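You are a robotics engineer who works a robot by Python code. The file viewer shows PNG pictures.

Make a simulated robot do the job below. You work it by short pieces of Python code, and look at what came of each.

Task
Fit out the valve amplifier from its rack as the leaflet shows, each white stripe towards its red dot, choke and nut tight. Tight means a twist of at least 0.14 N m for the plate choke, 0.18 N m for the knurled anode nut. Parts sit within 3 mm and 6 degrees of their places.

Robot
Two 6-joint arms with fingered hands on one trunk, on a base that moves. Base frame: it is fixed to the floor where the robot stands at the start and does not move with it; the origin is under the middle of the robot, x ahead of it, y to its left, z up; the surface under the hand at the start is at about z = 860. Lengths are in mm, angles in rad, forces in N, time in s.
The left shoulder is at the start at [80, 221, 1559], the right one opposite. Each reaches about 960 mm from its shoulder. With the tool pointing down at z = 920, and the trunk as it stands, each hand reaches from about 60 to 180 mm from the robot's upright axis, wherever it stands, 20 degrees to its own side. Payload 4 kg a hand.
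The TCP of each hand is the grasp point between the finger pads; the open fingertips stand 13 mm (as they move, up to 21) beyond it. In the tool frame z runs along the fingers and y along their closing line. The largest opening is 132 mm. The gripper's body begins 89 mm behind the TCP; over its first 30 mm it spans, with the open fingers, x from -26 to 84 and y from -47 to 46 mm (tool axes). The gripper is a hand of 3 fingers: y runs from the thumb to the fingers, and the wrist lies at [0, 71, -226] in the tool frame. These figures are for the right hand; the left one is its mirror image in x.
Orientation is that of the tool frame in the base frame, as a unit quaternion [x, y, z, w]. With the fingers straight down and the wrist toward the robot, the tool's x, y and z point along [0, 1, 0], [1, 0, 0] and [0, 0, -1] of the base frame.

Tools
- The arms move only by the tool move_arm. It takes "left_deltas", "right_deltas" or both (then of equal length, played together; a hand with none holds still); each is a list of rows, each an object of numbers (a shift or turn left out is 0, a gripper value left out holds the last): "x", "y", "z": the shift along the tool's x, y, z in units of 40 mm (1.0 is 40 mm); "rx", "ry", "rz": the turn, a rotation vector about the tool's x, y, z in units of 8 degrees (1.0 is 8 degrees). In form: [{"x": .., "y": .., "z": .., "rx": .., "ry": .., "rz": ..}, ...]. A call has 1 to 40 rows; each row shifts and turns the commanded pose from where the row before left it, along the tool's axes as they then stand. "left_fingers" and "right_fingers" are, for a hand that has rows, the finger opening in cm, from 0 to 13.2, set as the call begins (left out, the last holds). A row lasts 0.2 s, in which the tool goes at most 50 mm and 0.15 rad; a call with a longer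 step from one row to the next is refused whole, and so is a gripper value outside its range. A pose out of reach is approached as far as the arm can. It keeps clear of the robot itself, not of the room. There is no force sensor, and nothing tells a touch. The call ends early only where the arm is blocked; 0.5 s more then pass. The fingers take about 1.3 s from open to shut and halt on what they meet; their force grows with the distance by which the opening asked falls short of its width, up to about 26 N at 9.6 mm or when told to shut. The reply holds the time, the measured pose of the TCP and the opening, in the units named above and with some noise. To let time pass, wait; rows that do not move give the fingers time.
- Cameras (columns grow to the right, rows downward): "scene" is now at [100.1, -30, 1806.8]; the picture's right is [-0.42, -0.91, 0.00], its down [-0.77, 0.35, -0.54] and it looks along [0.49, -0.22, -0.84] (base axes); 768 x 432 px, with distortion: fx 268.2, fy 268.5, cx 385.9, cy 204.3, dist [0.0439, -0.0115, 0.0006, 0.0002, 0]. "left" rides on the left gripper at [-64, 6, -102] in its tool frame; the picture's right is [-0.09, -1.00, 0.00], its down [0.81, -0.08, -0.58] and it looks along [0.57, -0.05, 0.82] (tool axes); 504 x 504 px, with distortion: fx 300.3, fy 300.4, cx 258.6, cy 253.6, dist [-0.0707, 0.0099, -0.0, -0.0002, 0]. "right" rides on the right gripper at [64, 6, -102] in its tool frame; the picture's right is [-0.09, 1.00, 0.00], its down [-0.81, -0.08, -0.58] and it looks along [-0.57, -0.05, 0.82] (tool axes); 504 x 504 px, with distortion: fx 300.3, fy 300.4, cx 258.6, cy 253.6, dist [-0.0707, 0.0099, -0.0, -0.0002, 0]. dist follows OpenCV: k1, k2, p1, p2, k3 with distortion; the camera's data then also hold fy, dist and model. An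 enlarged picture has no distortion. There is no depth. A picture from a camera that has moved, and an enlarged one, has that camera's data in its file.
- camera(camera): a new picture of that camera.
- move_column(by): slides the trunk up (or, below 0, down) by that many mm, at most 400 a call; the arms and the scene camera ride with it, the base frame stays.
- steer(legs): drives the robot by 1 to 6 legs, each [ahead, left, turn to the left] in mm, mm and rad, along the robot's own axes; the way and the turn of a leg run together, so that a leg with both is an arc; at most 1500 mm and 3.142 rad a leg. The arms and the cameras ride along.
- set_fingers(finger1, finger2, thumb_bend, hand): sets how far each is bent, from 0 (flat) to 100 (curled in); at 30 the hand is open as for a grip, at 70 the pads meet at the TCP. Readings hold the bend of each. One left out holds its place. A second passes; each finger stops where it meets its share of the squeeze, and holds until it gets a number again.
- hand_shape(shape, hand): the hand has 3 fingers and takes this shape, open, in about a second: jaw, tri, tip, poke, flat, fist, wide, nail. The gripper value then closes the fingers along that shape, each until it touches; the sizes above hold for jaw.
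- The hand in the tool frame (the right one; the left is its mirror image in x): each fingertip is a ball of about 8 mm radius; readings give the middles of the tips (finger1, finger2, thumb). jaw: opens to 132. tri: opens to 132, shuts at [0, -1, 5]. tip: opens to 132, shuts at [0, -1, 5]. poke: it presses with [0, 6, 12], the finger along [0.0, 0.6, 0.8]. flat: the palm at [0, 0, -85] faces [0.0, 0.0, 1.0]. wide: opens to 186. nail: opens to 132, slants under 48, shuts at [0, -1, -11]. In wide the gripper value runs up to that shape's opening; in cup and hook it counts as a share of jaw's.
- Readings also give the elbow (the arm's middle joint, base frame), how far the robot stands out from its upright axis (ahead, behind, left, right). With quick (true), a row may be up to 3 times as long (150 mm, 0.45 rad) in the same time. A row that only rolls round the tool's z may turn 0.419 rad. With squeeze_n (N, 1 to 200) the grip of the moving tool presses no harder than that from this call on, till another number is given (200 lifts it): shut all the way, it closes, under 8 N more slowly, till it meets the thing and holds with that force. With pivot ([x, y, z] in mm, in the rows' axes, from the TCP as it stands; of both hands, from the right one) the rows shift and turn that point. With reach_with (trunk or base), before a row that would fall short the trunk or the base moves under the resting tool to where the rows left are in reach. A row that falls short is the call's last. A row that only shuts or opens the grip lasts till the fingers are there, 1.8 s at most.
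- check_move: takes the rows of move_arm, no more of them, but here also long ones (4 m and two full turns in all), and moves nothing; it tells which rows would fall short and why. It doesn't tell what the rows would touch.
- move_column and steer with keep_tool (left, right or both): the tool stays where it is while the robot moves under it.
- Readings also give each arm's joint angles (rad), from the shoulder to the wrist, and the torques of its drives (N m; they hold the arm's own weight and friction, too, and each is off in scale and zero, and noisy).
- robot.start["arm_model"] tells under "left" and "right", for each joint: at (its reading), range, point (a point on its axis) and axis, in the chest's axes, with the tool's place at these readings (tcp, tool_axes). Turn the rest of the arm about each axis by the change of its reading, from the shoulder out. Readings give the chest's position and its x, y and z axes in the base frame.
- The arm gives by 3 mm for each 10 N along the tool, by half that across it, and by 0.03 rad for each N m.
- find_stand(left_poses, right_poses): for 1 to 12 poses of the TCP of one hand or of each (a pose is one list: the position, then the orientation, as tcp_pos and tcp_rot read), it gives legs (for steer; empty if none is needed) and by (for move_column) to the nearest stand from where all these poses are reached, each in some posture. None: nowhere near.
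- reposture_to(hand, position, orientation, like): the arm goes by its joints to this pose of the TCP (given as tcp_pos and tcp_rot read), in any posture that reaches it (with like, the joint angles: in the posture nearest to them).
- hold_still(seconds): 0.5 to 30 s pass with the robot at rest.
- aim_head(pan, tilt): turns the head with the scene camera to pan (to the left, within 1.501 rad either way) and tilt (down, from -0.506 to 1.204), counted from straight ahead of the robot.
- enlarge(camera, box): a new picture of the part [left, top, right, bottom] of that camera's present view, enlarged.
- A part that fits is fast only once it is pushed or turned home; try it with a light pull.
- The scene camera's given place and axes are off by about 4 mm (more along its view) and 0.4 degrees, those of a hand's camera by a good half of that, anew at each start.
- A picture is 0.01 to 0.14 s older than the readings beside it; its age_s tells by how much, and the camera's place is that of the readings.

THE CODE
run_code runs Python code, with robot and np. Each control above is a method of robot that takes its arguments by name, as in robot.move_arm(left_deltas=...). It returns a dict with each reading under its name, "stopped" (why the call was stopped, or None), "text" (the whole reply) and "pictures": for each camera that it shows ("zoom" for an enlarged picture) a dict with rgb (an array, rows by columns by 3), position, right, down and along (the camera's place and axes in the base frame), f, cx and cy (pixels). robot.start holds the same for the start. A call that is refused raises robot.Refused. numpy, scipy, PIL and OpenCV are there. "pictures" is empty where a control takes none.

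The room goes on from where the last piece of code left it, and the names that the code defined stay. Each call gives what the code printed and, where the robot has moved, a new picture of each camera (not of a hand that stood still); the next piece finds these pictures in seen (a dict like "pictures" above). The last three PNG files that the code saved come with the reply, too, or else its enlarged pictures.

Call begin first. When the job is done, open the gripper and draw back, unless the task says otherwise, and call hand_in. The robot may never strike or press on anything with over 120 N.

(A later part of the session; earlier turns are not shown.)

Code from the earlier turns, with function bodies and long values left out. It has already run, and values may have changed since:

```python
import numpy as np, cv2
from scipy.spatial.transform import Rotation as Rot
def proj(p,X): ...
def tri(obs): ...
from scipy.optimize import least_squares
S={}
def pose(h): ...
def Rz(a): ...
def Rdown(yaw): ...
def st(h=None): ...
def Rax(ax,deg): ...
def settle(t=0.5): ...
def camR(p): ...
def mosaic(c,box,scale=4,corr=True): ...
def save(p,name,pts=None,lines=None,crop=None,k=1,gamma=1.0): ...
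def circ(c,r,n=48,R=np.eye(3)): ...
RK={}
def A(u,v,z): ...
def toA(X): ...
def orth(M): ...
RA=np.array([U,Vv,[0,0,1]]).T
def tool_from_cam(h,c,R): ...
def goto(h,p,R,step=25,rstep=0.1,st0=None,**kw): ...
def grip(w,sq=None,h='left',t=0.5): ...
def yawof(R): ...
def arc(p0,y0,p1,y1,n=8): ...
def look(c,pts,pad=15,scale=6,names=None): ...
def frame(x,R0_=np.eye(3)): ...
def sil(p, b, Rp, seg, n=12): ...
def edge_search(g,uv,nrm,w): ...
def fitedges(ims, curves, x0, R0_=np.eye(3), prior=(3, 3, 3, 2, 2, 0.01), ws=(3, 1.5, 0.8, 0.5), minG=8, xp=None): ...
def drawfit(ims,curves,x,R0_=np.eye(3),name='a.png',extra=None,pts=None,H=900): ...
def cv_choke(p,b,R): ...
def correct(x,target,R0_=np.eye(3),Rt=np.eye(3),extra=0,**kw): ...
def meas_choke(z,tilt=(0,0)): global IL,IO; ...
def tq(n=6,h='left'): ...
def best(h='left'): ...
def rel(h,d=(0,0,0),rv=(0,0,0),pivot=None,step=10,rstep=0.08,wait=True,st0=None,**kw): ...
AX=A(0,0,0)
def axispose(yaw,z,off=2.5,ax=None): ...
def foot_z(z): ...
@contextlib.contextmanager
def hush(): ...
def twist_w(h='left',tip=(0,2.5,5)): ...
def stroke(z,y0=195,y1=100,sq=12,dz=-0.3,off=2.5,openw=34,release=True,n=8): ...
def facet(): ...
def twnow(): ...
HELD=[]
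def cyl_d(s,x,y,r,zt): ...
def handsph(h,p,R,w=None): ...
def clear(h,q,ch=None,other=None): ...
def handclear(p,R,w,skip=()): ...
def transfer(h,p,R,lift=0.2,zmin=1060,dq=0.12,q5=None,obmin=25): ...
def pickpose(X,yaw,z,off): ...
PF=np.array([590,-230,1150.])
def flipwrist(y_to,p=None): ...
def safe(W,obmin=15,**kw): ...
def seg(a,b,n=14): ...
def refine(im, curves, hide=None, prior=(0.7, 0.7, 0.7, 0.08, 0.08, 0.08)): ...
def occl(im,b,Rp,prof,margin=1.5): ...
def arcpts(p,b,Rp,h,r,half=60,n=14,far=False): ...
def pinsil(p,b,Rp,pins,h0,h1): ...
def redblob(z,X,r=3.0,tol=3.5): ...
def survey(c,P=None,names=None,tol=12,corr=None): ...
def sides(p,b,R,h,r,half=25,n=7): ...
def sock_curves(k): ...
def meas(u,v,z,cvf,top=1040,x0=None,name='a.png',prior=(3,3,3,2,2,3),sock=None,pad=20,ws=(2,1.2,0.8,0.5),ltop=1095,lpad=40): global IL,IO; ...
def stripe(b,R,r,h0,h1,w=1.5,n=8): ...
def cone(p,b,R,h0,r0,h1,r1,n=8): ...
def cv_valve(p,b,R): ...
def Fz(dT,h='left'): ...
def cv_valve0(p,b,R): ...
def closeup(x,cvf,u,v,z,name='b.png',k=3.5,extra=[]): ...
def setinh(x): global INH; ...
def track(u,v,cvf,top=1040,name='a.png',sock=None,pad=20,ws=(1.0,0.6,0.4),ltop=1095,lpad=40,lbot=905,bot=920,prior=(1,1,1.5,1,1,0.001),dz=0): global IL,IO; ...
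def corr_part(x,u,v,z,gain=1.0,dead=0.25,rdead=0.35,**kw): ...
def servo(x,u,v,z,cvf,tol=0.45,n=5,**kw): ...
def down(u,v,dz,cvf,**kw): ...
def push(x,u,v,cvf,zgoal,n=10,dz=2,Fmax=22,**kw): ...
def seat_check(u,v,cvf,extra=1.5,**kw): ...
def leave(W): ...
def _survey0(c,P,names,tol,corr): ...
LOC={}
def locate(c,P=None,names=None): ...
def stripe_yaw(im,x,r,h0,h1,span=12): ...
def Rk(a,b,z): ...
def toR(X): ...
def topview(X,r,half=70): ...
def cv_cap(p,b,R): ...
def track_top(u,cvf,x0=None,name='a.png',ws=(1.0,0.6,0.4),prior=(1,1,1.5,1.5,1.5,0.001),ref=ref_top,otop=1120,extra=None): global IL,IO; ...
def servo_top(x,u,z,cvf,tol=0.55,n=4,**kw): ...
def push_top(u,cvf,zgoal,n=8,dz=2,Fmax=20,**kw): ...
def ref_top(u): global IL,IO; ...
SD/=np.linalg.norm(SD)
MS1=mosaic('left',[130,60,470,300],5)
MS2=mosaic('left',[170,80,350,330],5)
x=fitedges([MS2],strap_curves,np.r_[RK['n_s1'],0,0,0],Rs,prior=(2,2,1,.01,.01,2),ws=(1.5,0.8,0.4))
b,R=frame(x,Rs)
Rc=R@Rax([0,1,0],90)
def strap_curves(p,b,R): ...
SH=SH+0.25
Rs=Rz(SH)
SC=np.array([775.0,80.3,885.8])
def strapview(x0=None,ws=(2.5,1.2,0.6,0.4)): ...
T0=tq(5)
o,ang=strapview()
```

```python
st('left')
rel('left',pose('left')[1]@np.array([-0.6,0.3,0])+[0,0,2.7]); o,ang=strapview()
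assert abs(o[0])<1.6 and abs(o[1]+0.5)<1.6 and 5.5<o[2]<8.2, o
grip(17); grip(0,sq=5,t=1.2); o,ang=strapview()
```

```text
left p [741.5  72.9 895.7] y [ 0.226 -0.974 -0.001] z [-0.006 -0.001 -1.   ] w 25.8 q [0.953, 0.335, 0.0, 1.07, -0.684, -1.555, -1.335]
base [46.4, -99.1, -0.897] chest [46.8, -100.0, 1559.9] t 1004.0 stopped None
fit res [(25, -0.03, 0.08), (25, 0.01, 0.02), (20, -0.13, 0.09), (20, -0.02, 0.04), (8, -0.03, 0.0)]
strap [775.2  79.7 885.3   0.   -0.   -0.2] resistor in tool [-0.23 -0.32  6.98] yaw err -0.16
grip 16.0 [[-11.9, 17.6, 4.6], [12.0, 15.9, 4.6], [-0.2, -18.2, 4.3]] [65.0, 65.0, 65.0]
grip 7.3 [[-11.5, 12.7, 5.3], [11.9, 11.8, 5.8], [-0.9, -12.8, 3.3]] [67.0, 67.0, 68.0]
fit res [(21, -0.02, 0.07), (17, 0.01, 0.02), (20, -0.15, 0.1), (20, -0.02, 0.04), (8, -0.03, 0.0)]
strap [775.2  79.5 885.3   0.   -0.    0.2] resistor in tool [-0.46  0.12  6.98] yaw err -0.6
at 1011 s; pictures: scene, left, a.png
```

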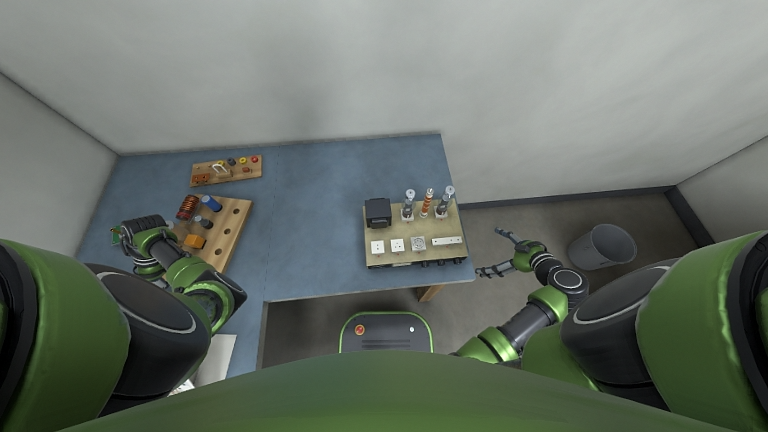

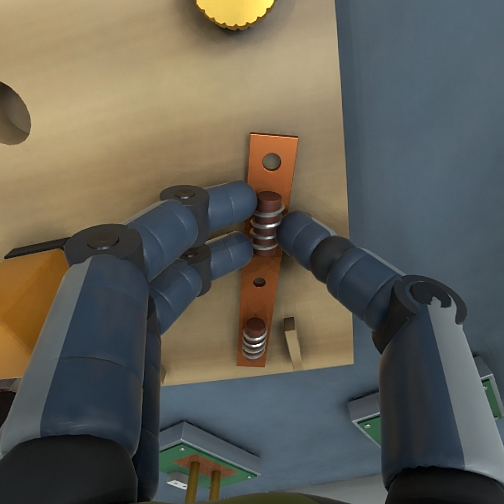

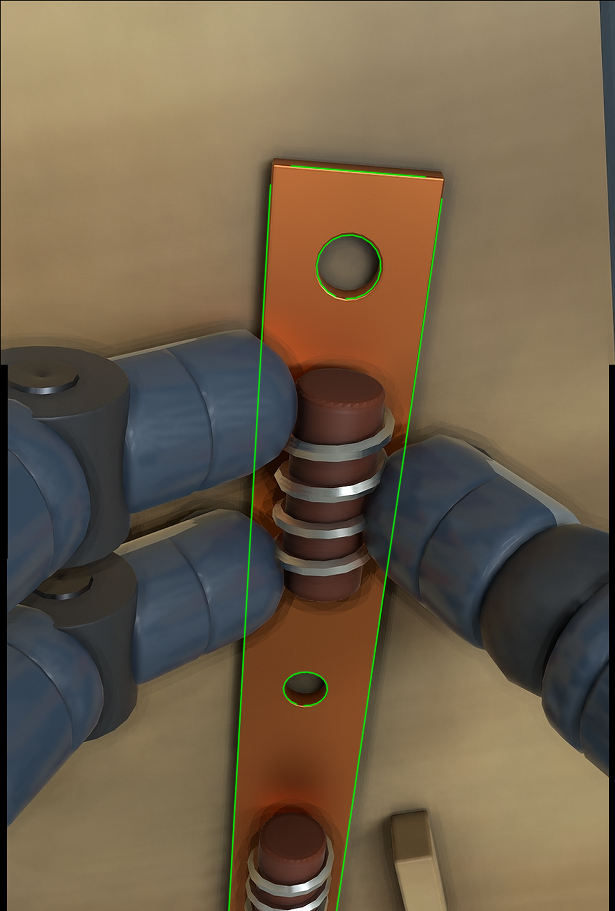

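```python
grip(0,sq=10,t=0.6)
rel('left',[0,0,8],step=2); print(S['left_grip_width'],S['left_fingertips'])
m=mosaic('left',[175,90,345,385],5)
def strap_curvesL(p,b,R):
    P_=lambda u,v,h=0:b+R@[u,v,h]
    return [seg(P_(-68,s*9),P_(-58,s*9),8) for s in(1,-1)]+[seg(P_(-8,s*9),P_(66,s*9),20) for s in(1,-1)]+[circ(P_(u,0),r,20,R)[:-1] for u,r in((-60,3.6),(0,3.1))]+[seg(P_(-70,-7),P_(-70,7),8),seg(P_(70,-7),P_(70,7),8)]
x=fitedges([m],strap_curvesL,np.r_[SC+[0,0,7],0,0,0],Rs,prior=(3,3,3,5,5,3),ws=(3,1.5,0.8,0.4)); b,R=frame(x,Rs); print(x,'tilt about strap axes',Rs.T@x[3:])
save(m,'a.png',k=0.7,lines=strap_curvesL(m,b,R))
```

```text
grip 7.7 [[-11.8, 12.1, 5.0], [11.9, 11.2, 4.0], [0.8, -12.2, 4.0]] [67.0, 68.0, 68.0]
8.2 [[-11.8, 12.1, 5.0], [11.9, 11.2, 4.0], [0.8, -12.2, 4.0]]
fit res [(8, 0.23, 0.05), (8, -0.22, 0.02), (19, -0.15, 0.09), (17, 0.13, 0.07), (20, 0.02, 0.12), (4, -0.15, 0.16), (8, -0.04, 0.22), (8, -0.04, 0.08)]
[773.926  77.97  894.833 -12.172  -2.071  -0.054] tilt about strap axes [-12.32    0.81   -0.054]
at 1014 s; pictures: scene, left, a.png
```

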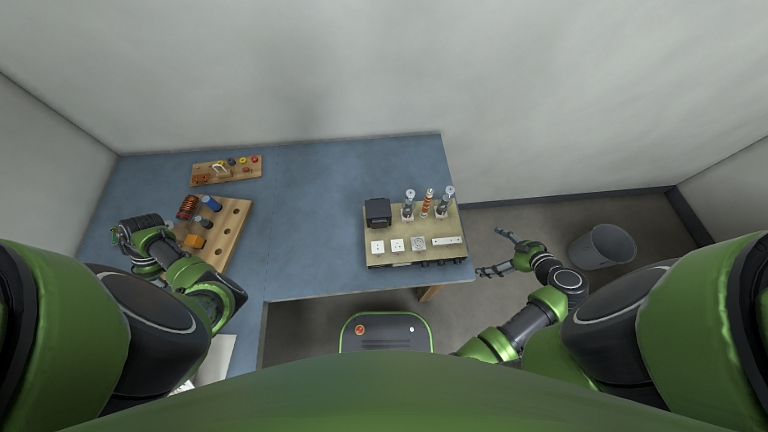

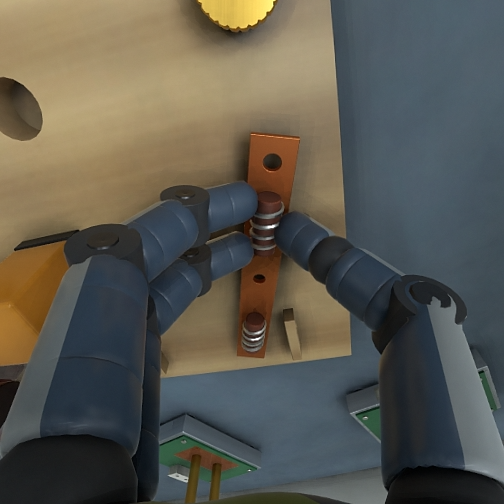

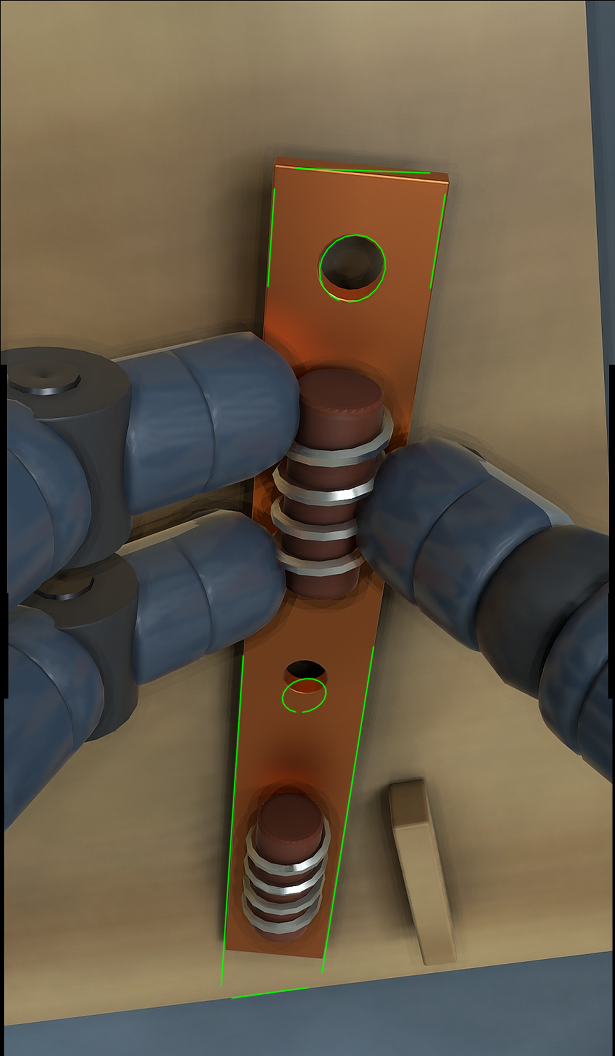

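```python
def pnp_strap(m,picks,k,x0):
    def f(x):
        b,R=frame(x,Rs); return np.r_[np.concatenate([proj(m,b+R@np.array(P_,float))-((np.array(uv)+0.5)/k-0.5) for P_,uv in picks]),(x-x0)*0.02]
    r=least_squares(f,x0); print('res',np.abs(r.fun).max().round(1)); return r.x
x=pnp_strap(m,[((-70,-9,0),(275,165)),((-70,9,0),(449,183)),((70,-9,0),(226,950)),((70,9,0),(323,958)),((-60,0,0),(352,268)),((0,0,0),(305,677))],0.7,np.r_[SC+[0,0,6],0,0,0])
x=fitedges([m],strap_curvesL,x,Rs,prior=(1,1,1,2,2,1),ws=(0.6,0.4)); b,R=frame(x,Rs); print(x,'tilt about strap axes',Rs.T@x[3:],'ends z',(b+R@[-70,0,0])[2],(b+R@[70,0,0])[2])
save(m,'a.png',k=0.7,lines=strap_curvesL(m,b,R))
```

```text
res 1.7
fit res [(8, -0.04, 0.0), (8, -0.03, 0.01), (20, -0.03, 0.02), (19, 0.01, 0.02), (20, -0.02, 0.08), (20, 0.01, 0.05), (8, -0.03, 0.0), (8, 0.01, 0.01)]
[774.233  78.201 890.228   1.265   4.101  -0.039] tilt about strap axes [ 2.182  3.696 -0.039] ends z 894.7398062535009 885.7159552905592
at 1014 s; pictures: a.png
```

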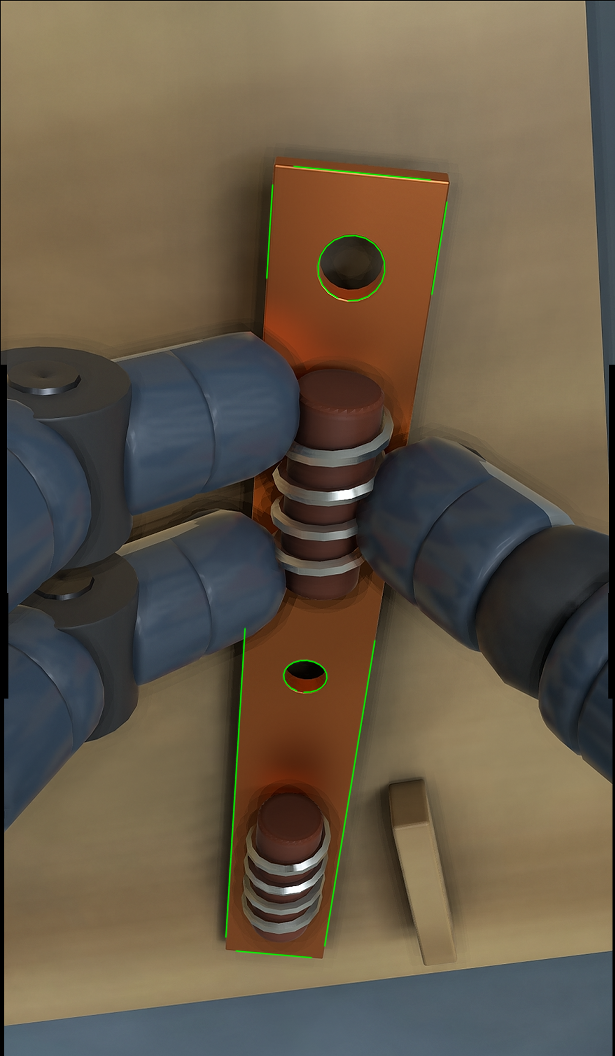

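```python
def strap_track(x,m_old,ws=(1.5,0.8,0.4)):
    m=mosaic('left',[175,90,345,385],5); b,R=frame(x,Rs); Co=orth(camR(m_old)); Cn=orth(camR(m))
    b=m['position']+Cn@Co.T@(b-m_old['position']); R=Cn@Co.T@R; x0=np.r_[b,np.degrees(Rot.from_matrix(R@Rs.T).as_rotvec())]
    x=fitedges([m],strap_curvesL,x0,Rs,prior=(2,2,2,3,3,2),ws=ws); b,R=frame(x,Rs); print('tilt',(Rs.T@x[3:]).round(2),'ends z',(b+R@[-70,0,0])[2].round(1),(b+R@[70,0,0])[2].round(1),S['left_fingertips'])
    save(m,'a.png',k=0.7,lines=strap_curvesL(m,b,R)); return x,m
grip(0,sq=16,t=0.6); x,m=strap_track(x,m)
rel('left',[0,0,2.5],step=2); x,m=strap_track(x,m)
rel('left',[0,0,2.5],step=2); x,m=strap_track(x,m)
settle(3); x,m=strap_track(x,m)
```

```text
grip 7.7 [[-11.8, 12.1, 5.0], [12.2, 11.1, 4.4], [0.8, -12.2, 4.0]] [68.0, 68.0, 68.0]
fit res [(8, -0.04, 0.0), (8, -0.03, 0.01), (20, -0.02, 0.02), (19, 0.01, 0.02), (20, -0.0, 0.08), (20, -0.0, 0.04), (8, -0.04, 0.0), (8, 0.0, 0.01)]
tilt [2.34 3.67 0.48] ends z 894.7 885.7 [[-11.8, 12.1, 5.0], [12.2, 11.1, 4.4], [0.8, -12.2, 4.0]]
fit res [(8, -0.04, 0.0), (8, -0.03, 0.07), (20, -0.02, 0.02), (19, 0.0, 0.02), (20, -0.04, 0.09), (20, 0.0, 0.06), (8, -0.04, 0.0), (8, 0.01, 0.01)]
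tilt [2.3  3.73 0.48] ends z 897.0 887.9 [[-11.8, 12.1, 5.0], [12.2, 11.1, 4.4], [0.8, -12.2, 4.0]]
fit res [(8, -0.03, 0.0), (8, -0.0, 0.09), (20, -0.02, 0.02), (19, 0.0, 0.03), (20, -0.0, 0.1), (20, 0.01, 0.1), (8, -0.03, 0.0), (8, 0.01, 0.01)]
tilt [2.44 3.76 0.41] ends z 898.9 889.7 [[-11.8, 12.1, 5.0], [12.2, 11.1, 4.4], [0.8, -12.2, 4.0]]
fit res [(8, -0.04, 0.0), (8, -0.01, 0.08), (20, -0.03, 0.02), (19, 0.0, 0.03), (20, -0.01, 0.09), (20, 0.01, 0.1), (8, -0.04, 0.0), (8, 0.01, 0.01)]
tilt [2.37 3.76 0.4 ] ends z 898.9 889.7 [[-11.8, 12.1, 5.0], [12.2, 11.1, 4.4], [0.8, -12.2, 4.0]]
at 1021 s; pictures: scene, left, a.png
```

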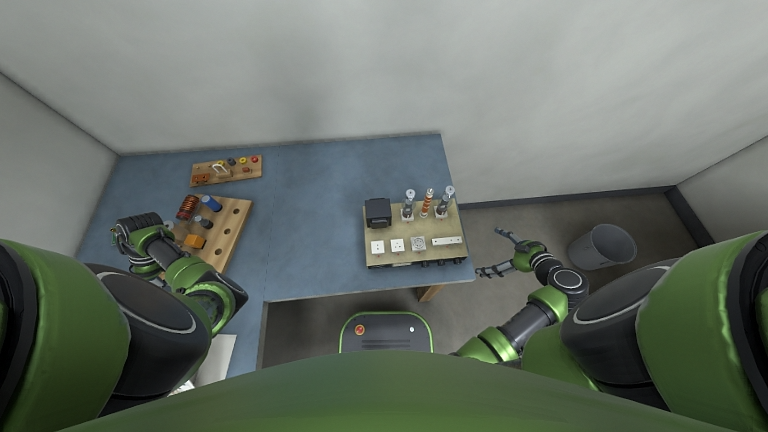

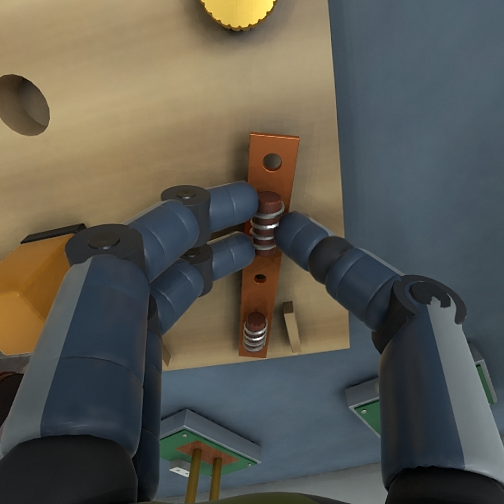

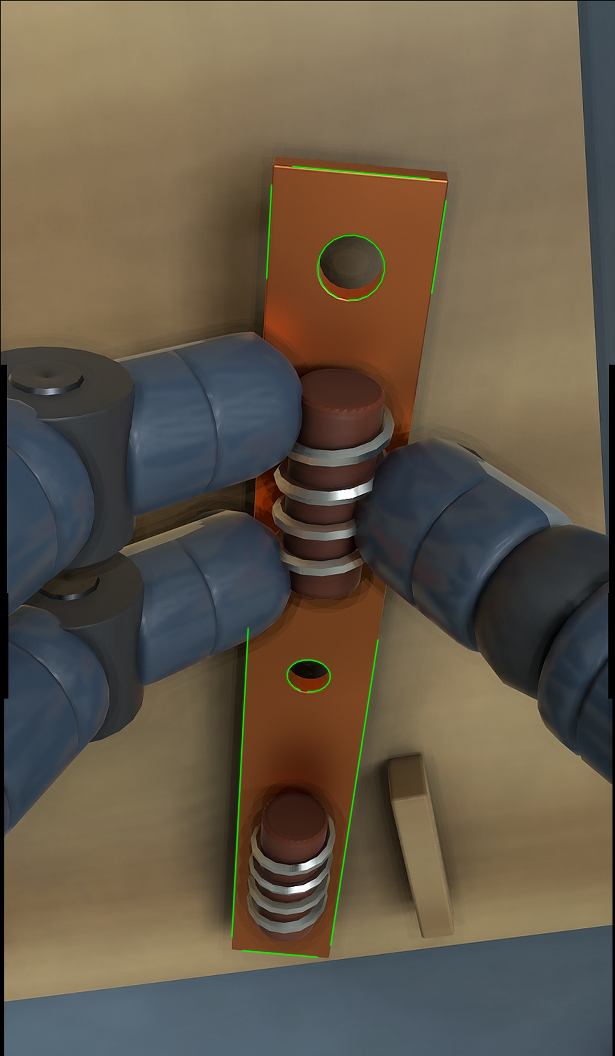

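```python
b,R=frame(x,Rs); pt,Rt=tool_from_cam('left',m['position'],orth(camR(m)))
ST_T=(Rt.T@(b-pt),Rt.T@R); Cm=orth(camR(m)); INH=(Cm.T@(b-m['position']),Cm.T@R); print(ST_T)
HELD[:]=[(*(ST_T[0]+ST_T[1]@[u,0,0]),10) for u in range(-66,67,22)]
def strap_pose(X):
    Rt=RA@ST_T[1].T; return np.array(X)-Rt@ST_T[0],Rt
p,R=pose('left')
leave([(p+[0,0,70],R)])
safe([(p+[-10,-10,130],Rdown(265)),(np.array([690,-20,1100.]),Rdown(225)),(PF,Rdown(207)),(np.array([420,-380,1165.]),Rdown(165)),(A(-36,-15,1165),Rdown(134))],step=20,rstep=0.07)
pS,RS_=strap_pose(A(0,0,1114)); print(pS,RS_[:,2])
safe([(pS,RS_)],obmin=1,step=10); st('left'); print(S['left_fingertips'])
IO=look('right',[A(-70,0,1070),A(-70,0,1130),A(70,0,1070),A(70,0,1130)],pad=18,scale=6); IL=look('left',[A(-75,0,1100),A(75,0,1110),A(-60,-27,916)],pad=35,scale=5)
b=IL['c']+IL['R']@INH[0]; Rp=IL['R']@INH[1]; xs=np.r_[b,np.degrees(Rot.from_matrix(Rp@RA.T).as_rotvec())]; print(toA(b),xs[3:])
drawfit([IO,IL],strap_curvesL,xs,RA,H=1000)
```

```text
(array([35.043, -0.688, 15.067]), array([[ 0.998, -0.012,  0.059],
       [-0.015, -0.999,  0.042],
       [ 0.058, -0.043, -0.997]]))
{'leaf': 90, 'wall': 343, 'z': 988, 'arm': 157, 'heldz': 981, 'ob': 35, 'err': np.float64(0.0), 'margin': 0.12}
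[ 274.069 -549.808 1127.004] [-0.072 -0.009 -0.997]
{'leaf': 307, 'wall': 328, 'z': 1108, 'arm': 168, 'heldz': 1104, 'ob': 3, 'err': np.float64(0.0), 'margin': 0.44}
left p [ 273.8 -550.5 1127.3] y [-0.678  0.734  0.042] z [-0.067 -0.005 -0.998] w 6.9 q [-0.731, 0.33, 0.0, 1.77, -0.422, -1.578, -2.435]
base [46.4, -99.1, -0.897] chest [45.3, -101.2, 1558.4] t 1036.7 stopped None
[[-11.7, 11.1, 5.1], [12.2, 11.1, 4.4], [0.8, -12.2, 4.0]]
locate right 14 ['cap', 'coil', 'd_cap', 'd_coil', 'd_relay', 'd_small', 'd_v1', 'd_v2', 'relay'] err 0.17 [-1.7 -0.9  0.1  0.5 -0.2 -0.1]
locate left 2 ['relay'] err 0.01 [-0.5  0.6  0.4  0.8  0.8 -0.3]
[   0.245   -0.107 1113.66 ] [ 0.333 -0.172 -0.086]
at 1037 s; pictures: scene, left, a.png
```

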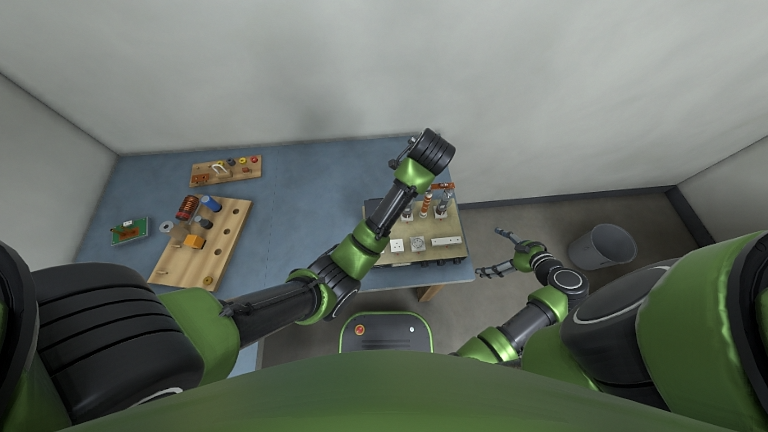

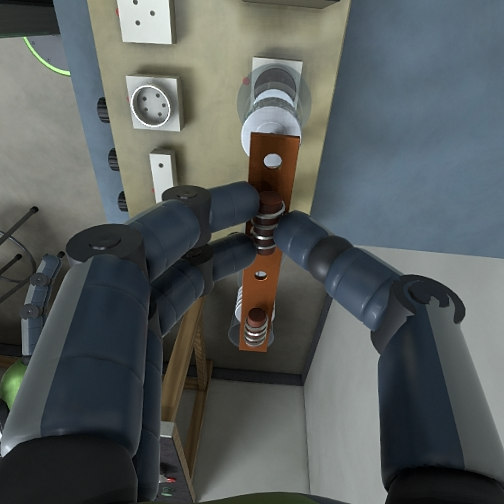

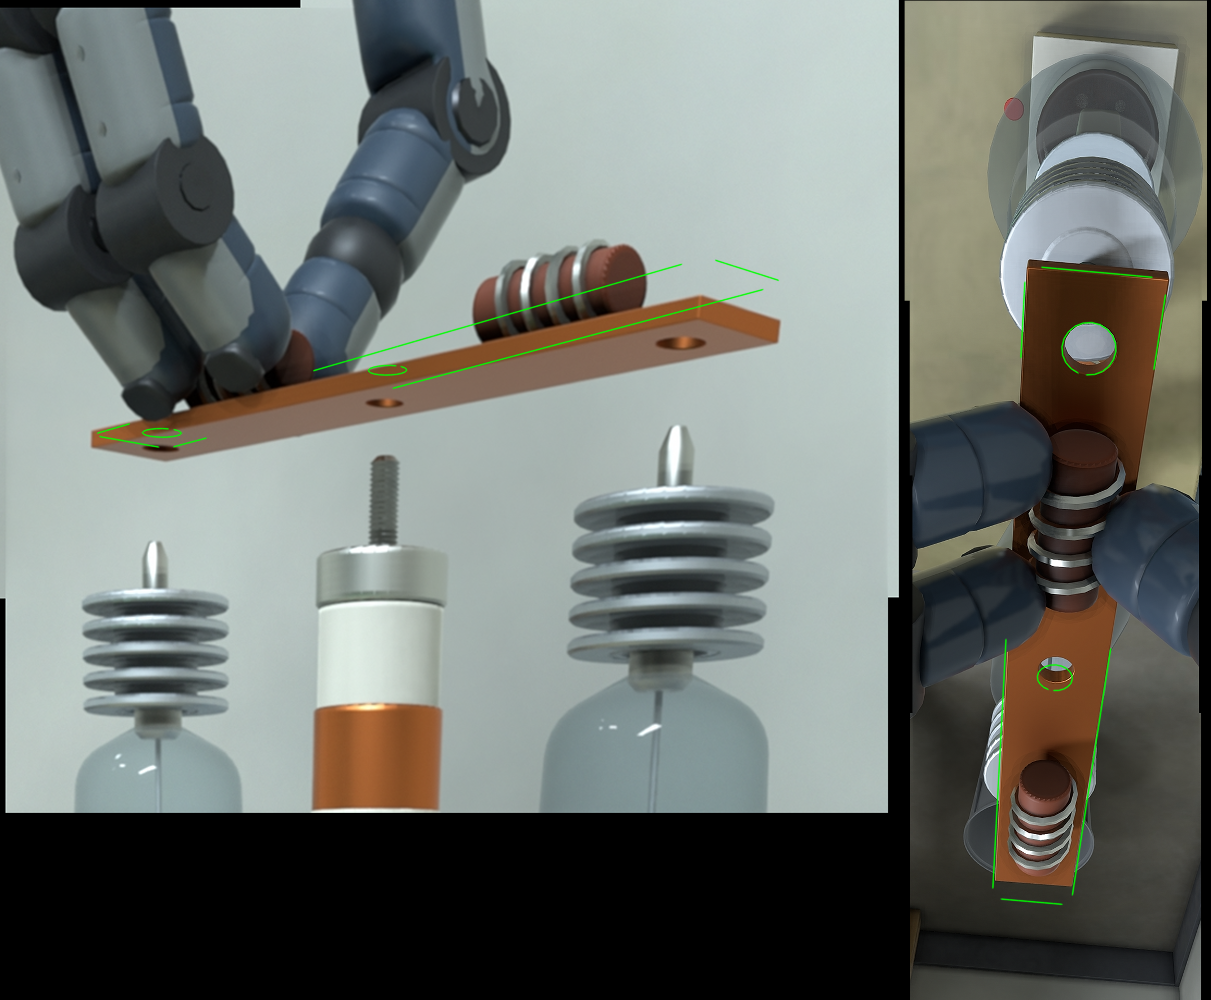

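```python
kO=min(2,1000/IO['rgb'].shape[0],900/IO['rgb'].shape[1]); kL=min(2,1000/IL['rgb'].shape[0],900/IL['rgb'].shape[1]); xo=int(round(IO['rgb'].shape[1]*kO))+4; print(kO,kL,xo)
def pnp_multi(picks,x0):
    def f(x):
        b,R=frame(x,RA); return np.r_[np.concatenate([proj(im,b+R@np.array(P_,float))-((np.array(uv)+0.5)/k-0.5) for im,k,P_,uv in picks]),(x-x0)*0.02]
    r=least_squares(f,x0); print('res',np.abs(r.fun).max().round(1)); return r.x
pk=[(IO,kO,P_,uv) for P_,uv in (((0,0,-3),(384,403)),((60,0,-3),(680,343)),((70,-9,0),(701,297)),((70,9,0),(779,321)),((-70,-9,0),(92,432)))]
pk+=[(IL,kL,P_,(uv[0]-xo,uv[1])) for P_,uv in (((-60,0,0),(1089,348)),((0,0,0),(1056,670)),((-70,-9,0),(1029,265)),((-70,9,0),(1168,279)),((70,-9,0),(995,880)),((70,9,0),(1073,886)))]
xs=pnp_multi(pk,xs); print(toA(xs[:3]),xs[3:])
def cv_strap(p,b,R):
    P_=lambda u,v,h=0:b+R@[u,v,h]
    if p['cam']=='left': return strap_curvesL(p,b,R)
    return [circ(P_(0,0,-3),3.1,20,R)[:-1],circ(P_(60,0,-3),3.6,20,R)[:-1],seg(P_(-50,9,-3),P_(66,9,-3),24),seg(P_(8,-9,0),P_(20,-9,0),5),seg(P_(58,-9,0),P_(68,-9,0),5),seg(P_(70,-7,0),P_(70,7,0),6),seg(P_(70,9,-0.6),P_(70,9,-2.4),3),seg(P_(-70,-9,-0.6),P_(-70,-9,-2.4),3)]
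K1=(-60.8,-0.75); K2=(60.1,-0.5)
def track_strap(x0=None,ws=(1.2,0.7,0.4),name='a.png'):
    global IO,IL
    I3=np.eye(3)
    with hush():
        IO=look('right',[A(-70,0,1062),A(-70,0,1120),A(70,0,1062),A(70,0,1120)],pad=16,scale=6); IL=look('left',[A(-80,0,1090),A(75,0,1110),A(-60,-27,916)],pad=32,scale=5)
        c0=IO['c'].copy(),IL['c'].copy()
        IO=refine(IO,[*sil(IO,AX,I3,(1062,1075,10.4),10)],prior=(0.7,0.7,0.05,.01,.01,.01))
        if x0 is None:
            b=IL['c']+IL['R']@INH[0]; Rp=IL['R']@INH[1]; x0=np.r_[b,np.degrees(Rot.from_matrix(Rp@RA.T).as_rotvec())]
        x=fitedges([IO,IL],cv_strap,x0,RA,prior=(1.5,1.5,1.5,2,2,1),ws=ws)
    b,R=frame(x,RA); H=[toA(b+R@[u,0,-3]) for u in(-60,0,60)]
    print('holes',(H[0]-[*K1,0]).round(2),H[1].round(2),(H[2]-[*K2,0]).round(2),'rot(amp)',(RA.T@x[3:]).round(2),'| dpred',(x-x0).round(1),LOC['left'])
    if name: drawfit([IO,IL],cv_strap,x,RA,extra=[circ(A(*K1,1085.5),13.75),circ(A(*K2,1085.5),13.75)],name=name,H=1000)
    setinh(x); return x
xs=track_strap(xs)
```

```text
1.0882708585247884 0.5640157924421884 904
res 4.4
[  -0.051    0.072 1111.748] [ 1.741 -1.809 -0.108]
holes [  -0.3     0.89 1112.57] [  -1.16    0.03 1109.81] [  -1.32    0.41 1107.06] rot(amp) [ 1.1   2.63 -0.14] | dpred [ 0.6  0.7  1.1 -0.7 -0.9 -0. ] ['relay']
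at 1037 s; pictures: a.png
```

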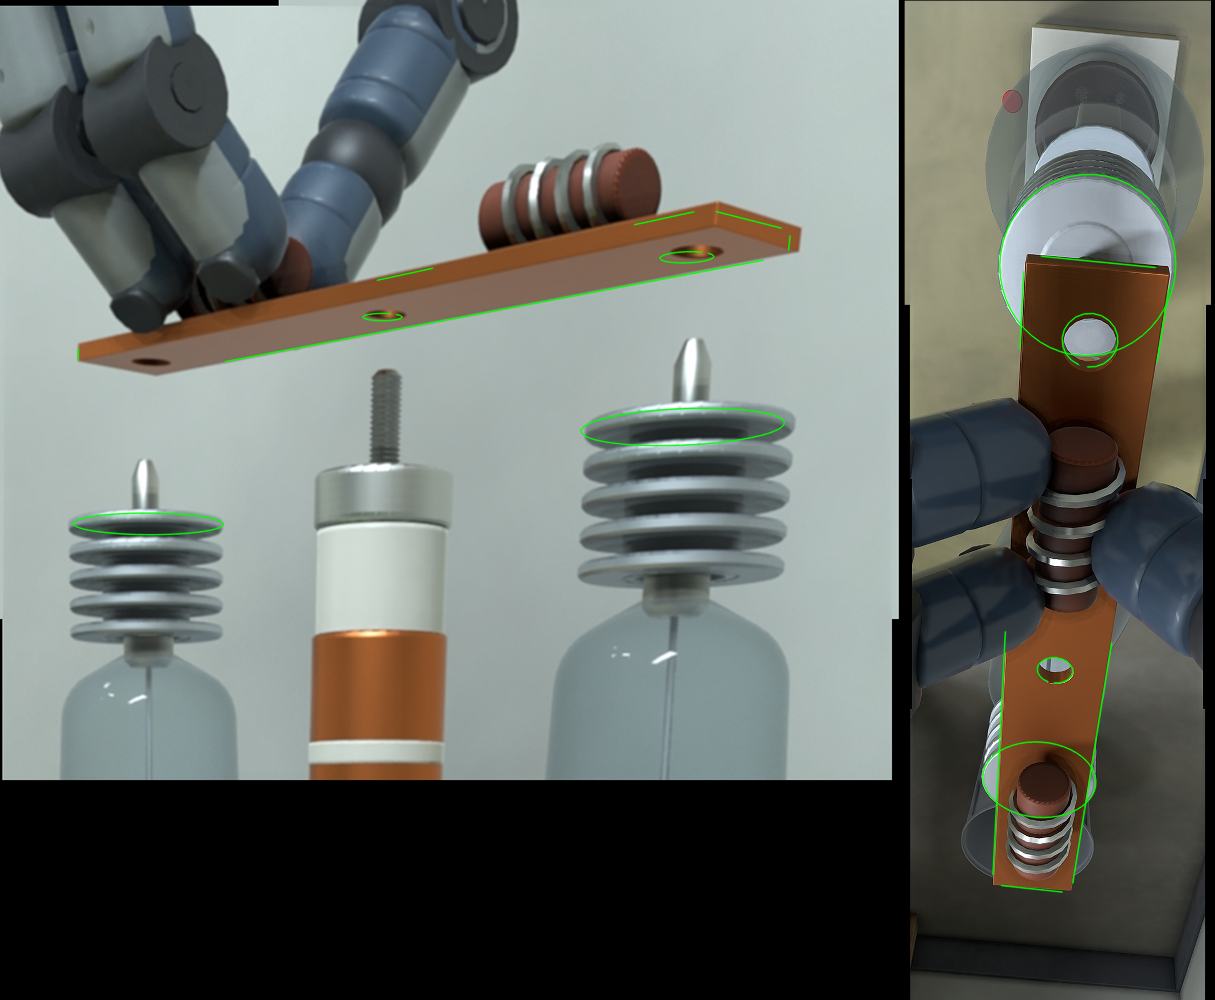

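```python
def track_strap(x0=None,ws=(1.2,0.7,0.4),name='a.png'):
    global IO,IL
    I3=np.eye(3)
    with hush():
        IO=look('right',[A(-70,0,1062),A(-70,0,1120),A(70,0,1062),A(70,0,1120)],pad=16,scale=6); IL=look('left',[A(-80,0,1090),A(75,0,1110),A(-60,-27,916)],pad=32,scale=5)
        if x0 is None:
            b=IL['c']+IL['R']@INH[0]; Rp=IL['R']@INH[1]; x0=np.r_[b,np.degrees(Rot.from_matrix(Rp@RA.T).as_rotvec())]
        x=fitedges([IO,IL],cv_strap,x0,RA,prior=(1.5,1.5,1.5,2,2,1),ws=ws)
    b,R=frame(x,RA); H=[toA(b+R@[u,0,-3]) for u in(-60,0,60)]
    print('holes',(H[0]-[*K1,0]).round(2),H[1].round(2),(H[2]-[*K2,0]).round(2),'rot(amp)',(RA.T@x[3:]).round(2),'| dpred',(x-x0).round(1),LOC['left'],'obs cam',IO['c'].round(1))
    if name: drawfit([IO,IL],cv_strap,x,RA,extra=[circ(A(*K1,1085.5),13.75),circ(A(*K2,1085.5),13.75),circ(A(0,0,1085.7),11)],name=name,H=1000)
    setinh(x); return x
print(IO['c'])
xs=track_strap(np.r_[A(-0.05,0.07,1111.75),1.74,-1.81,-0.11])
```

```text
[-114.345 -573.38  1031.231]
holes [   0.68    0.88 1111.52] [  -0.17   -0.01 1108.88] [  -0.33    0.35 1106.23] rot(amp) [-0.11  2.53 -0.13] | dpred [-0.1  0.   0.1  0.1  0.1 -0. ] ['relay'] obs cam [-109.3 -573.3 1031.2]
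at 1037 s; pictures: a.png
```

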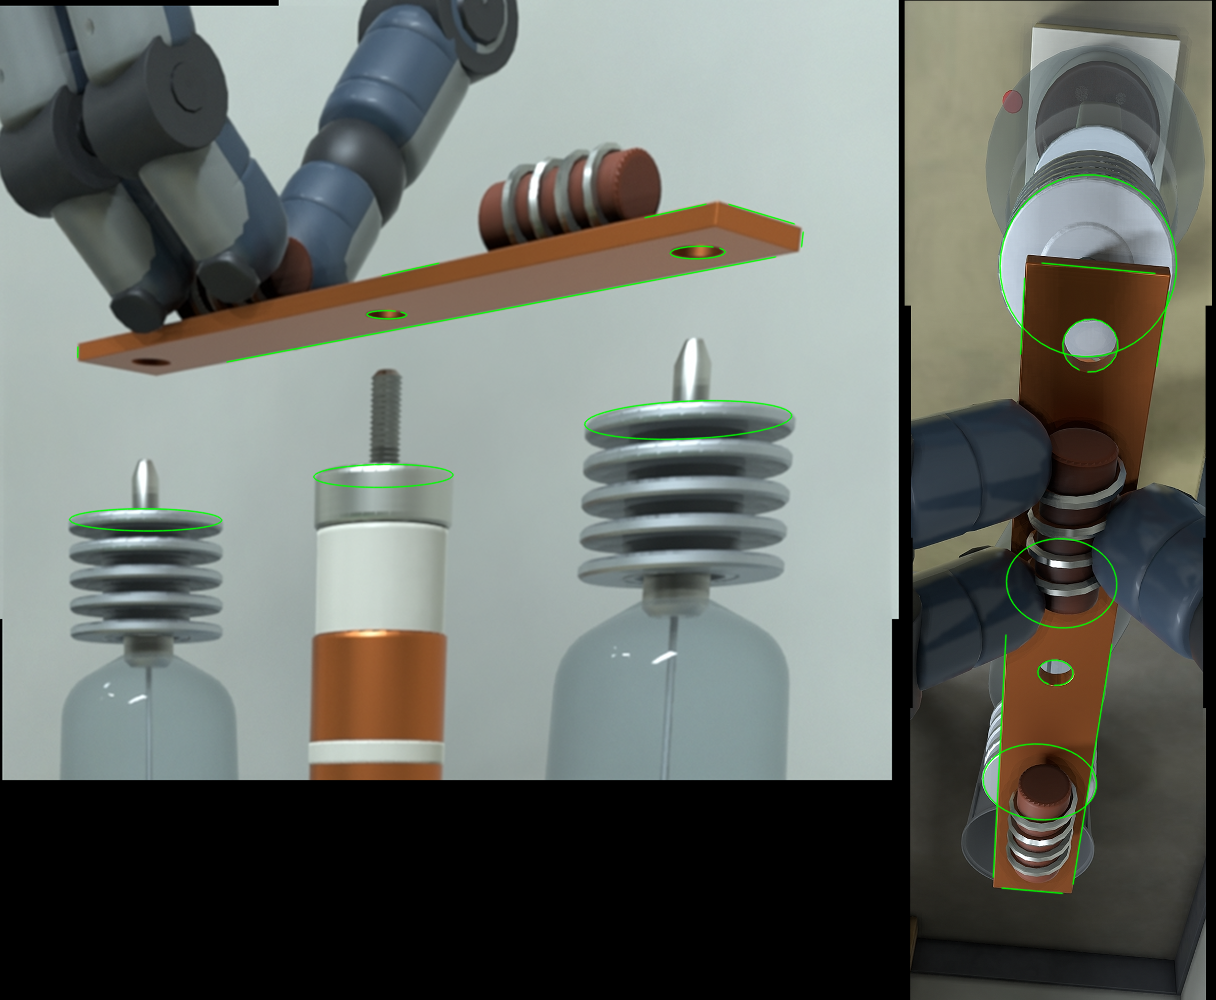

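```python
import inspect, os
xs=track_strap(); st()
```

```text
holes [   0.68    0.88 1111.52] [  -0.18   -0.01 1108.88] [  -0.34    0.35 1106.24] rot(amp) [-0.1   2.52 -0.13] | dpred [ 0.  0. -0. -0. -0.  0.] ['relay'] obs cam [-109.3 -573.4 1031.2]
left p [ 273.8 -550.5 1127.3] y [-0.678  0.734  0.042] z [-0.067 -0.005 -0.998] w 6.9 q [-0.731, 0.33, 0.0, 1.77, -0.422, -1.578, -2.435]
right p [   3.8 -564.8  989.9] y [-0.164  0.985 -0.061] z [ 0.629  0.057 -0.776] w 131.9 q [1.007, -0.435, 0.0, 1.998, 0.935, -1.19, 2.684]
base [46.4, -99.1, -0.897] chest [45.3, -101.2, 1558.4] t 1036.7 stopped None
at 1037 s; pictures: a.png
```

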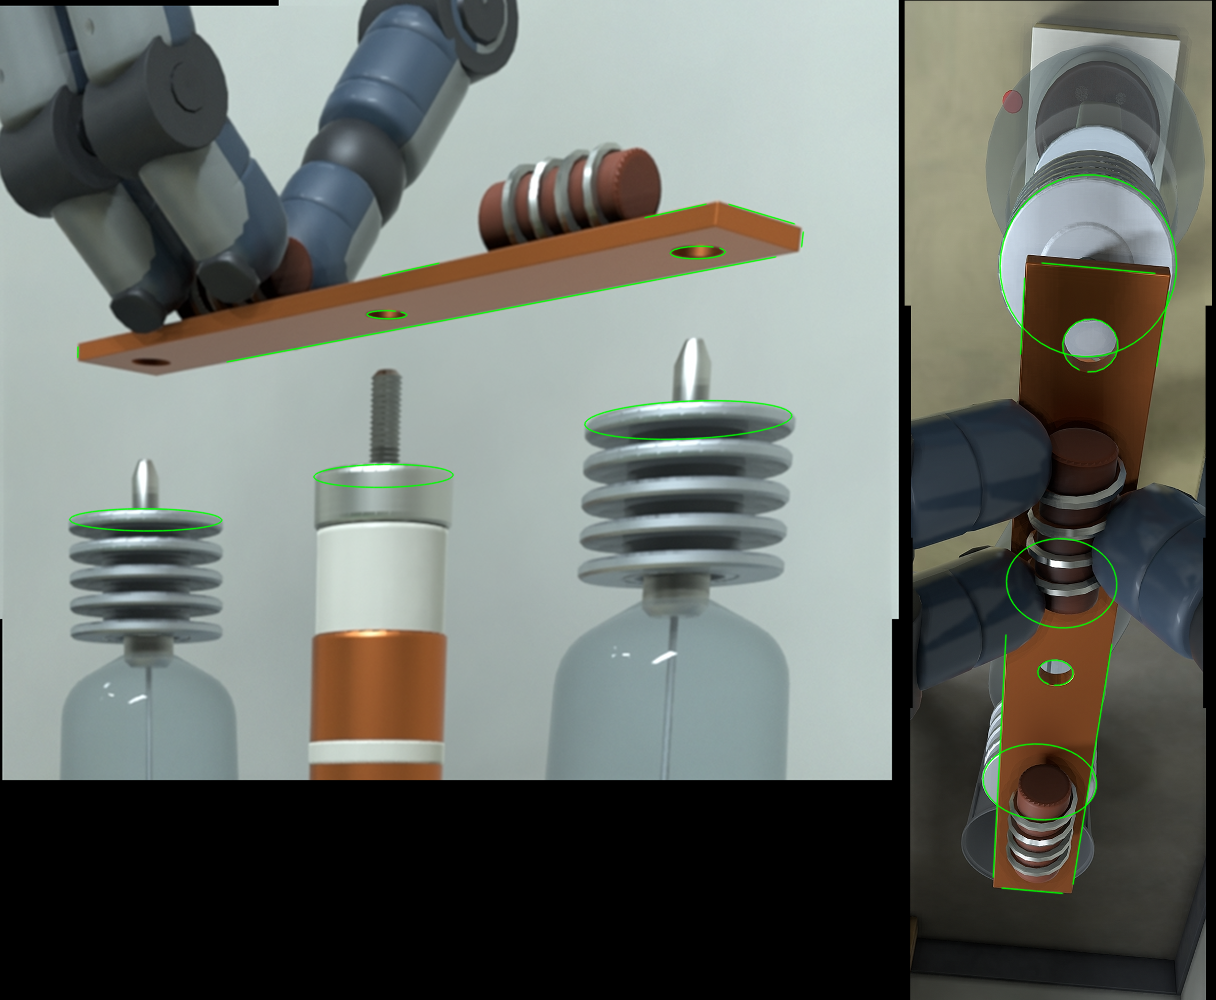

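```python
T0=tq(3)
xs=track_strap(name=None)
corr_part(xs,-0.15,-0.25,1107.5,dead=0.4)
xs=track_strap(); print(S['left_fingertips'],pose('left')[0])
```

```text
holes [   0.68    1.03 1111.47] [  -0.18    0.16 1108.82] [  -0.34    0.53 1106.17] rot(amp) [-0.12  2.53 -0.12] | dpred [-0.  -0.1 -0.1  0.   0.   0. ] ['relay'] obs cam [-109.2 -573.4 1031.2]
holes [   0.55    1.44 1104.31] [  -0.25    0.53 1104.3 ] [  -0.35    0.86 1104.28] rot(amp) [-0.22  0.01 -0.16] | dpred [ 0.3  0.3  1.  -0.1 -0.2  0. ] [] obs cam [-109.3 -573.5 1031.1]
[[-11.7, 11.1, 5.1], [12.2, 11.1, 4.4], [0.8, -12.2, 4.0]] [ 273.9 -550.1 1119.6]
at 1039 s; pictures: scene, left, a.png
```

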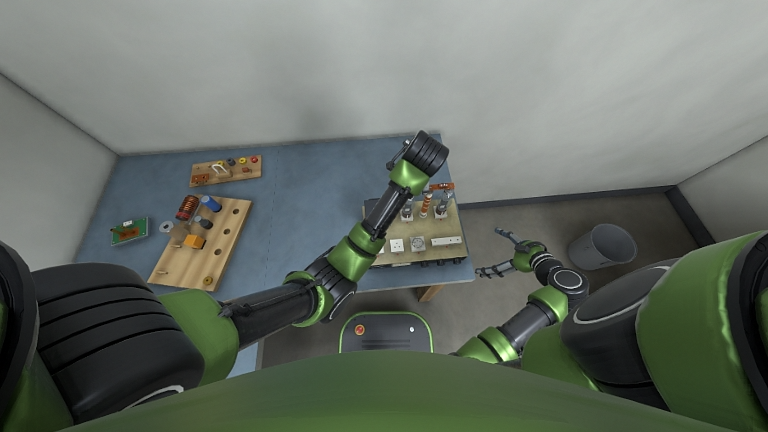

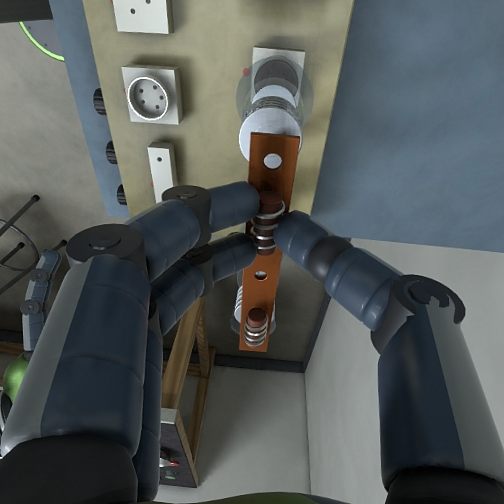

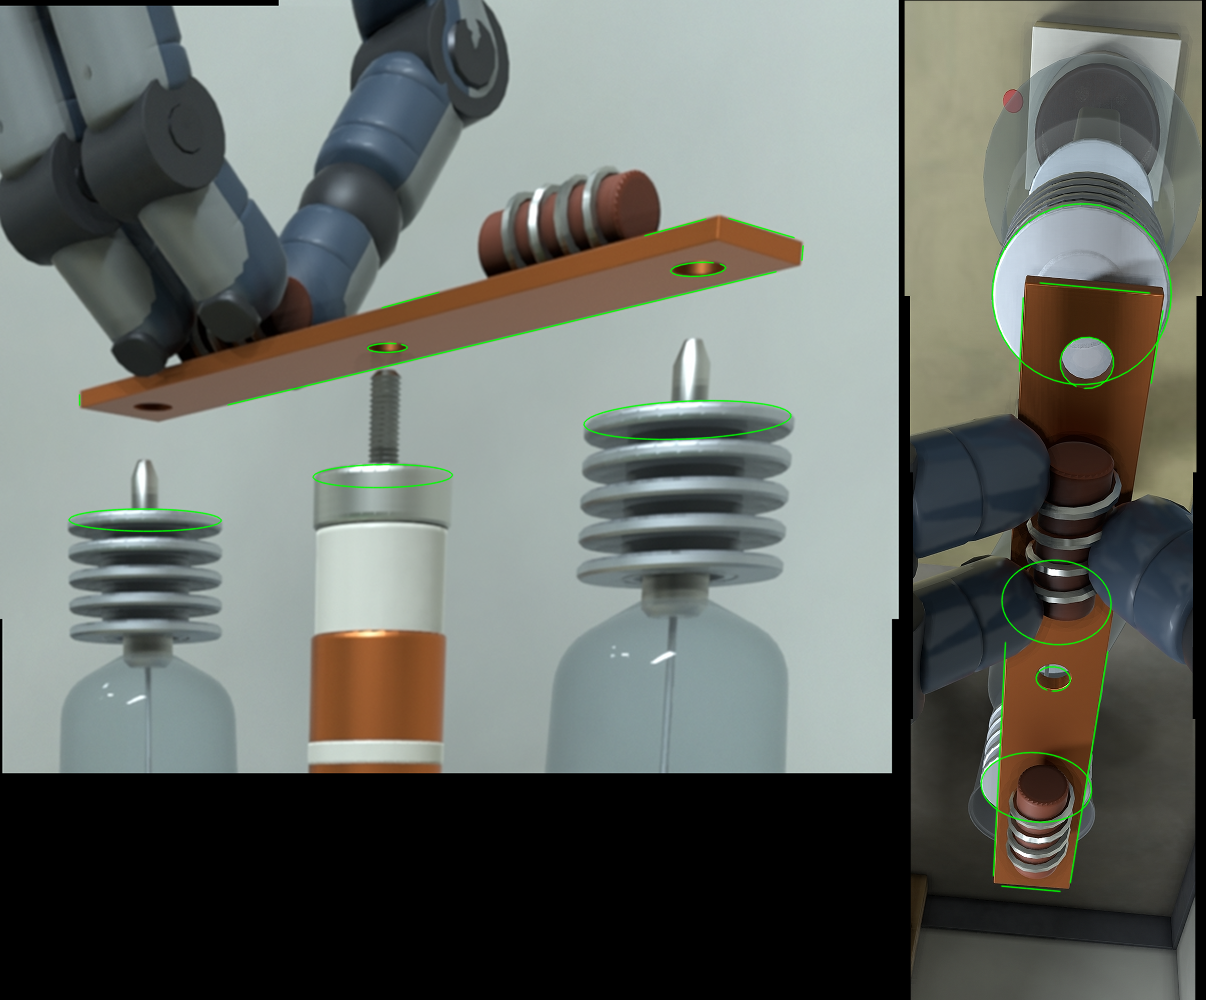

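```python
rel('left',RA@[0.1,-0.7,0]+[0,0,-1.8])
xs=track_strap(); print(S['left_fingertips'],pose('left')[0])
```

```text
holes [   0.52   -0.49 1101.5 ] [  -0.28   -1.77 1101.65] [  -0.38   -1.8  1101.79] rot(amp) [ 1.22 -0.15 -0.5 ] | dpred [-0.8 -0.2 -1.1 -1.2 -0.8 -0.4] [] obs cam [-109.2 -573.4 1031.2]
[[-11.3, 12.2, 4.8], [12.2, 11.1, 4.4], [1.4, -11.4, 4.2]] [ 274.9 -549.6 1118.2]
at 1040 s; pictures: scene, a.png
```

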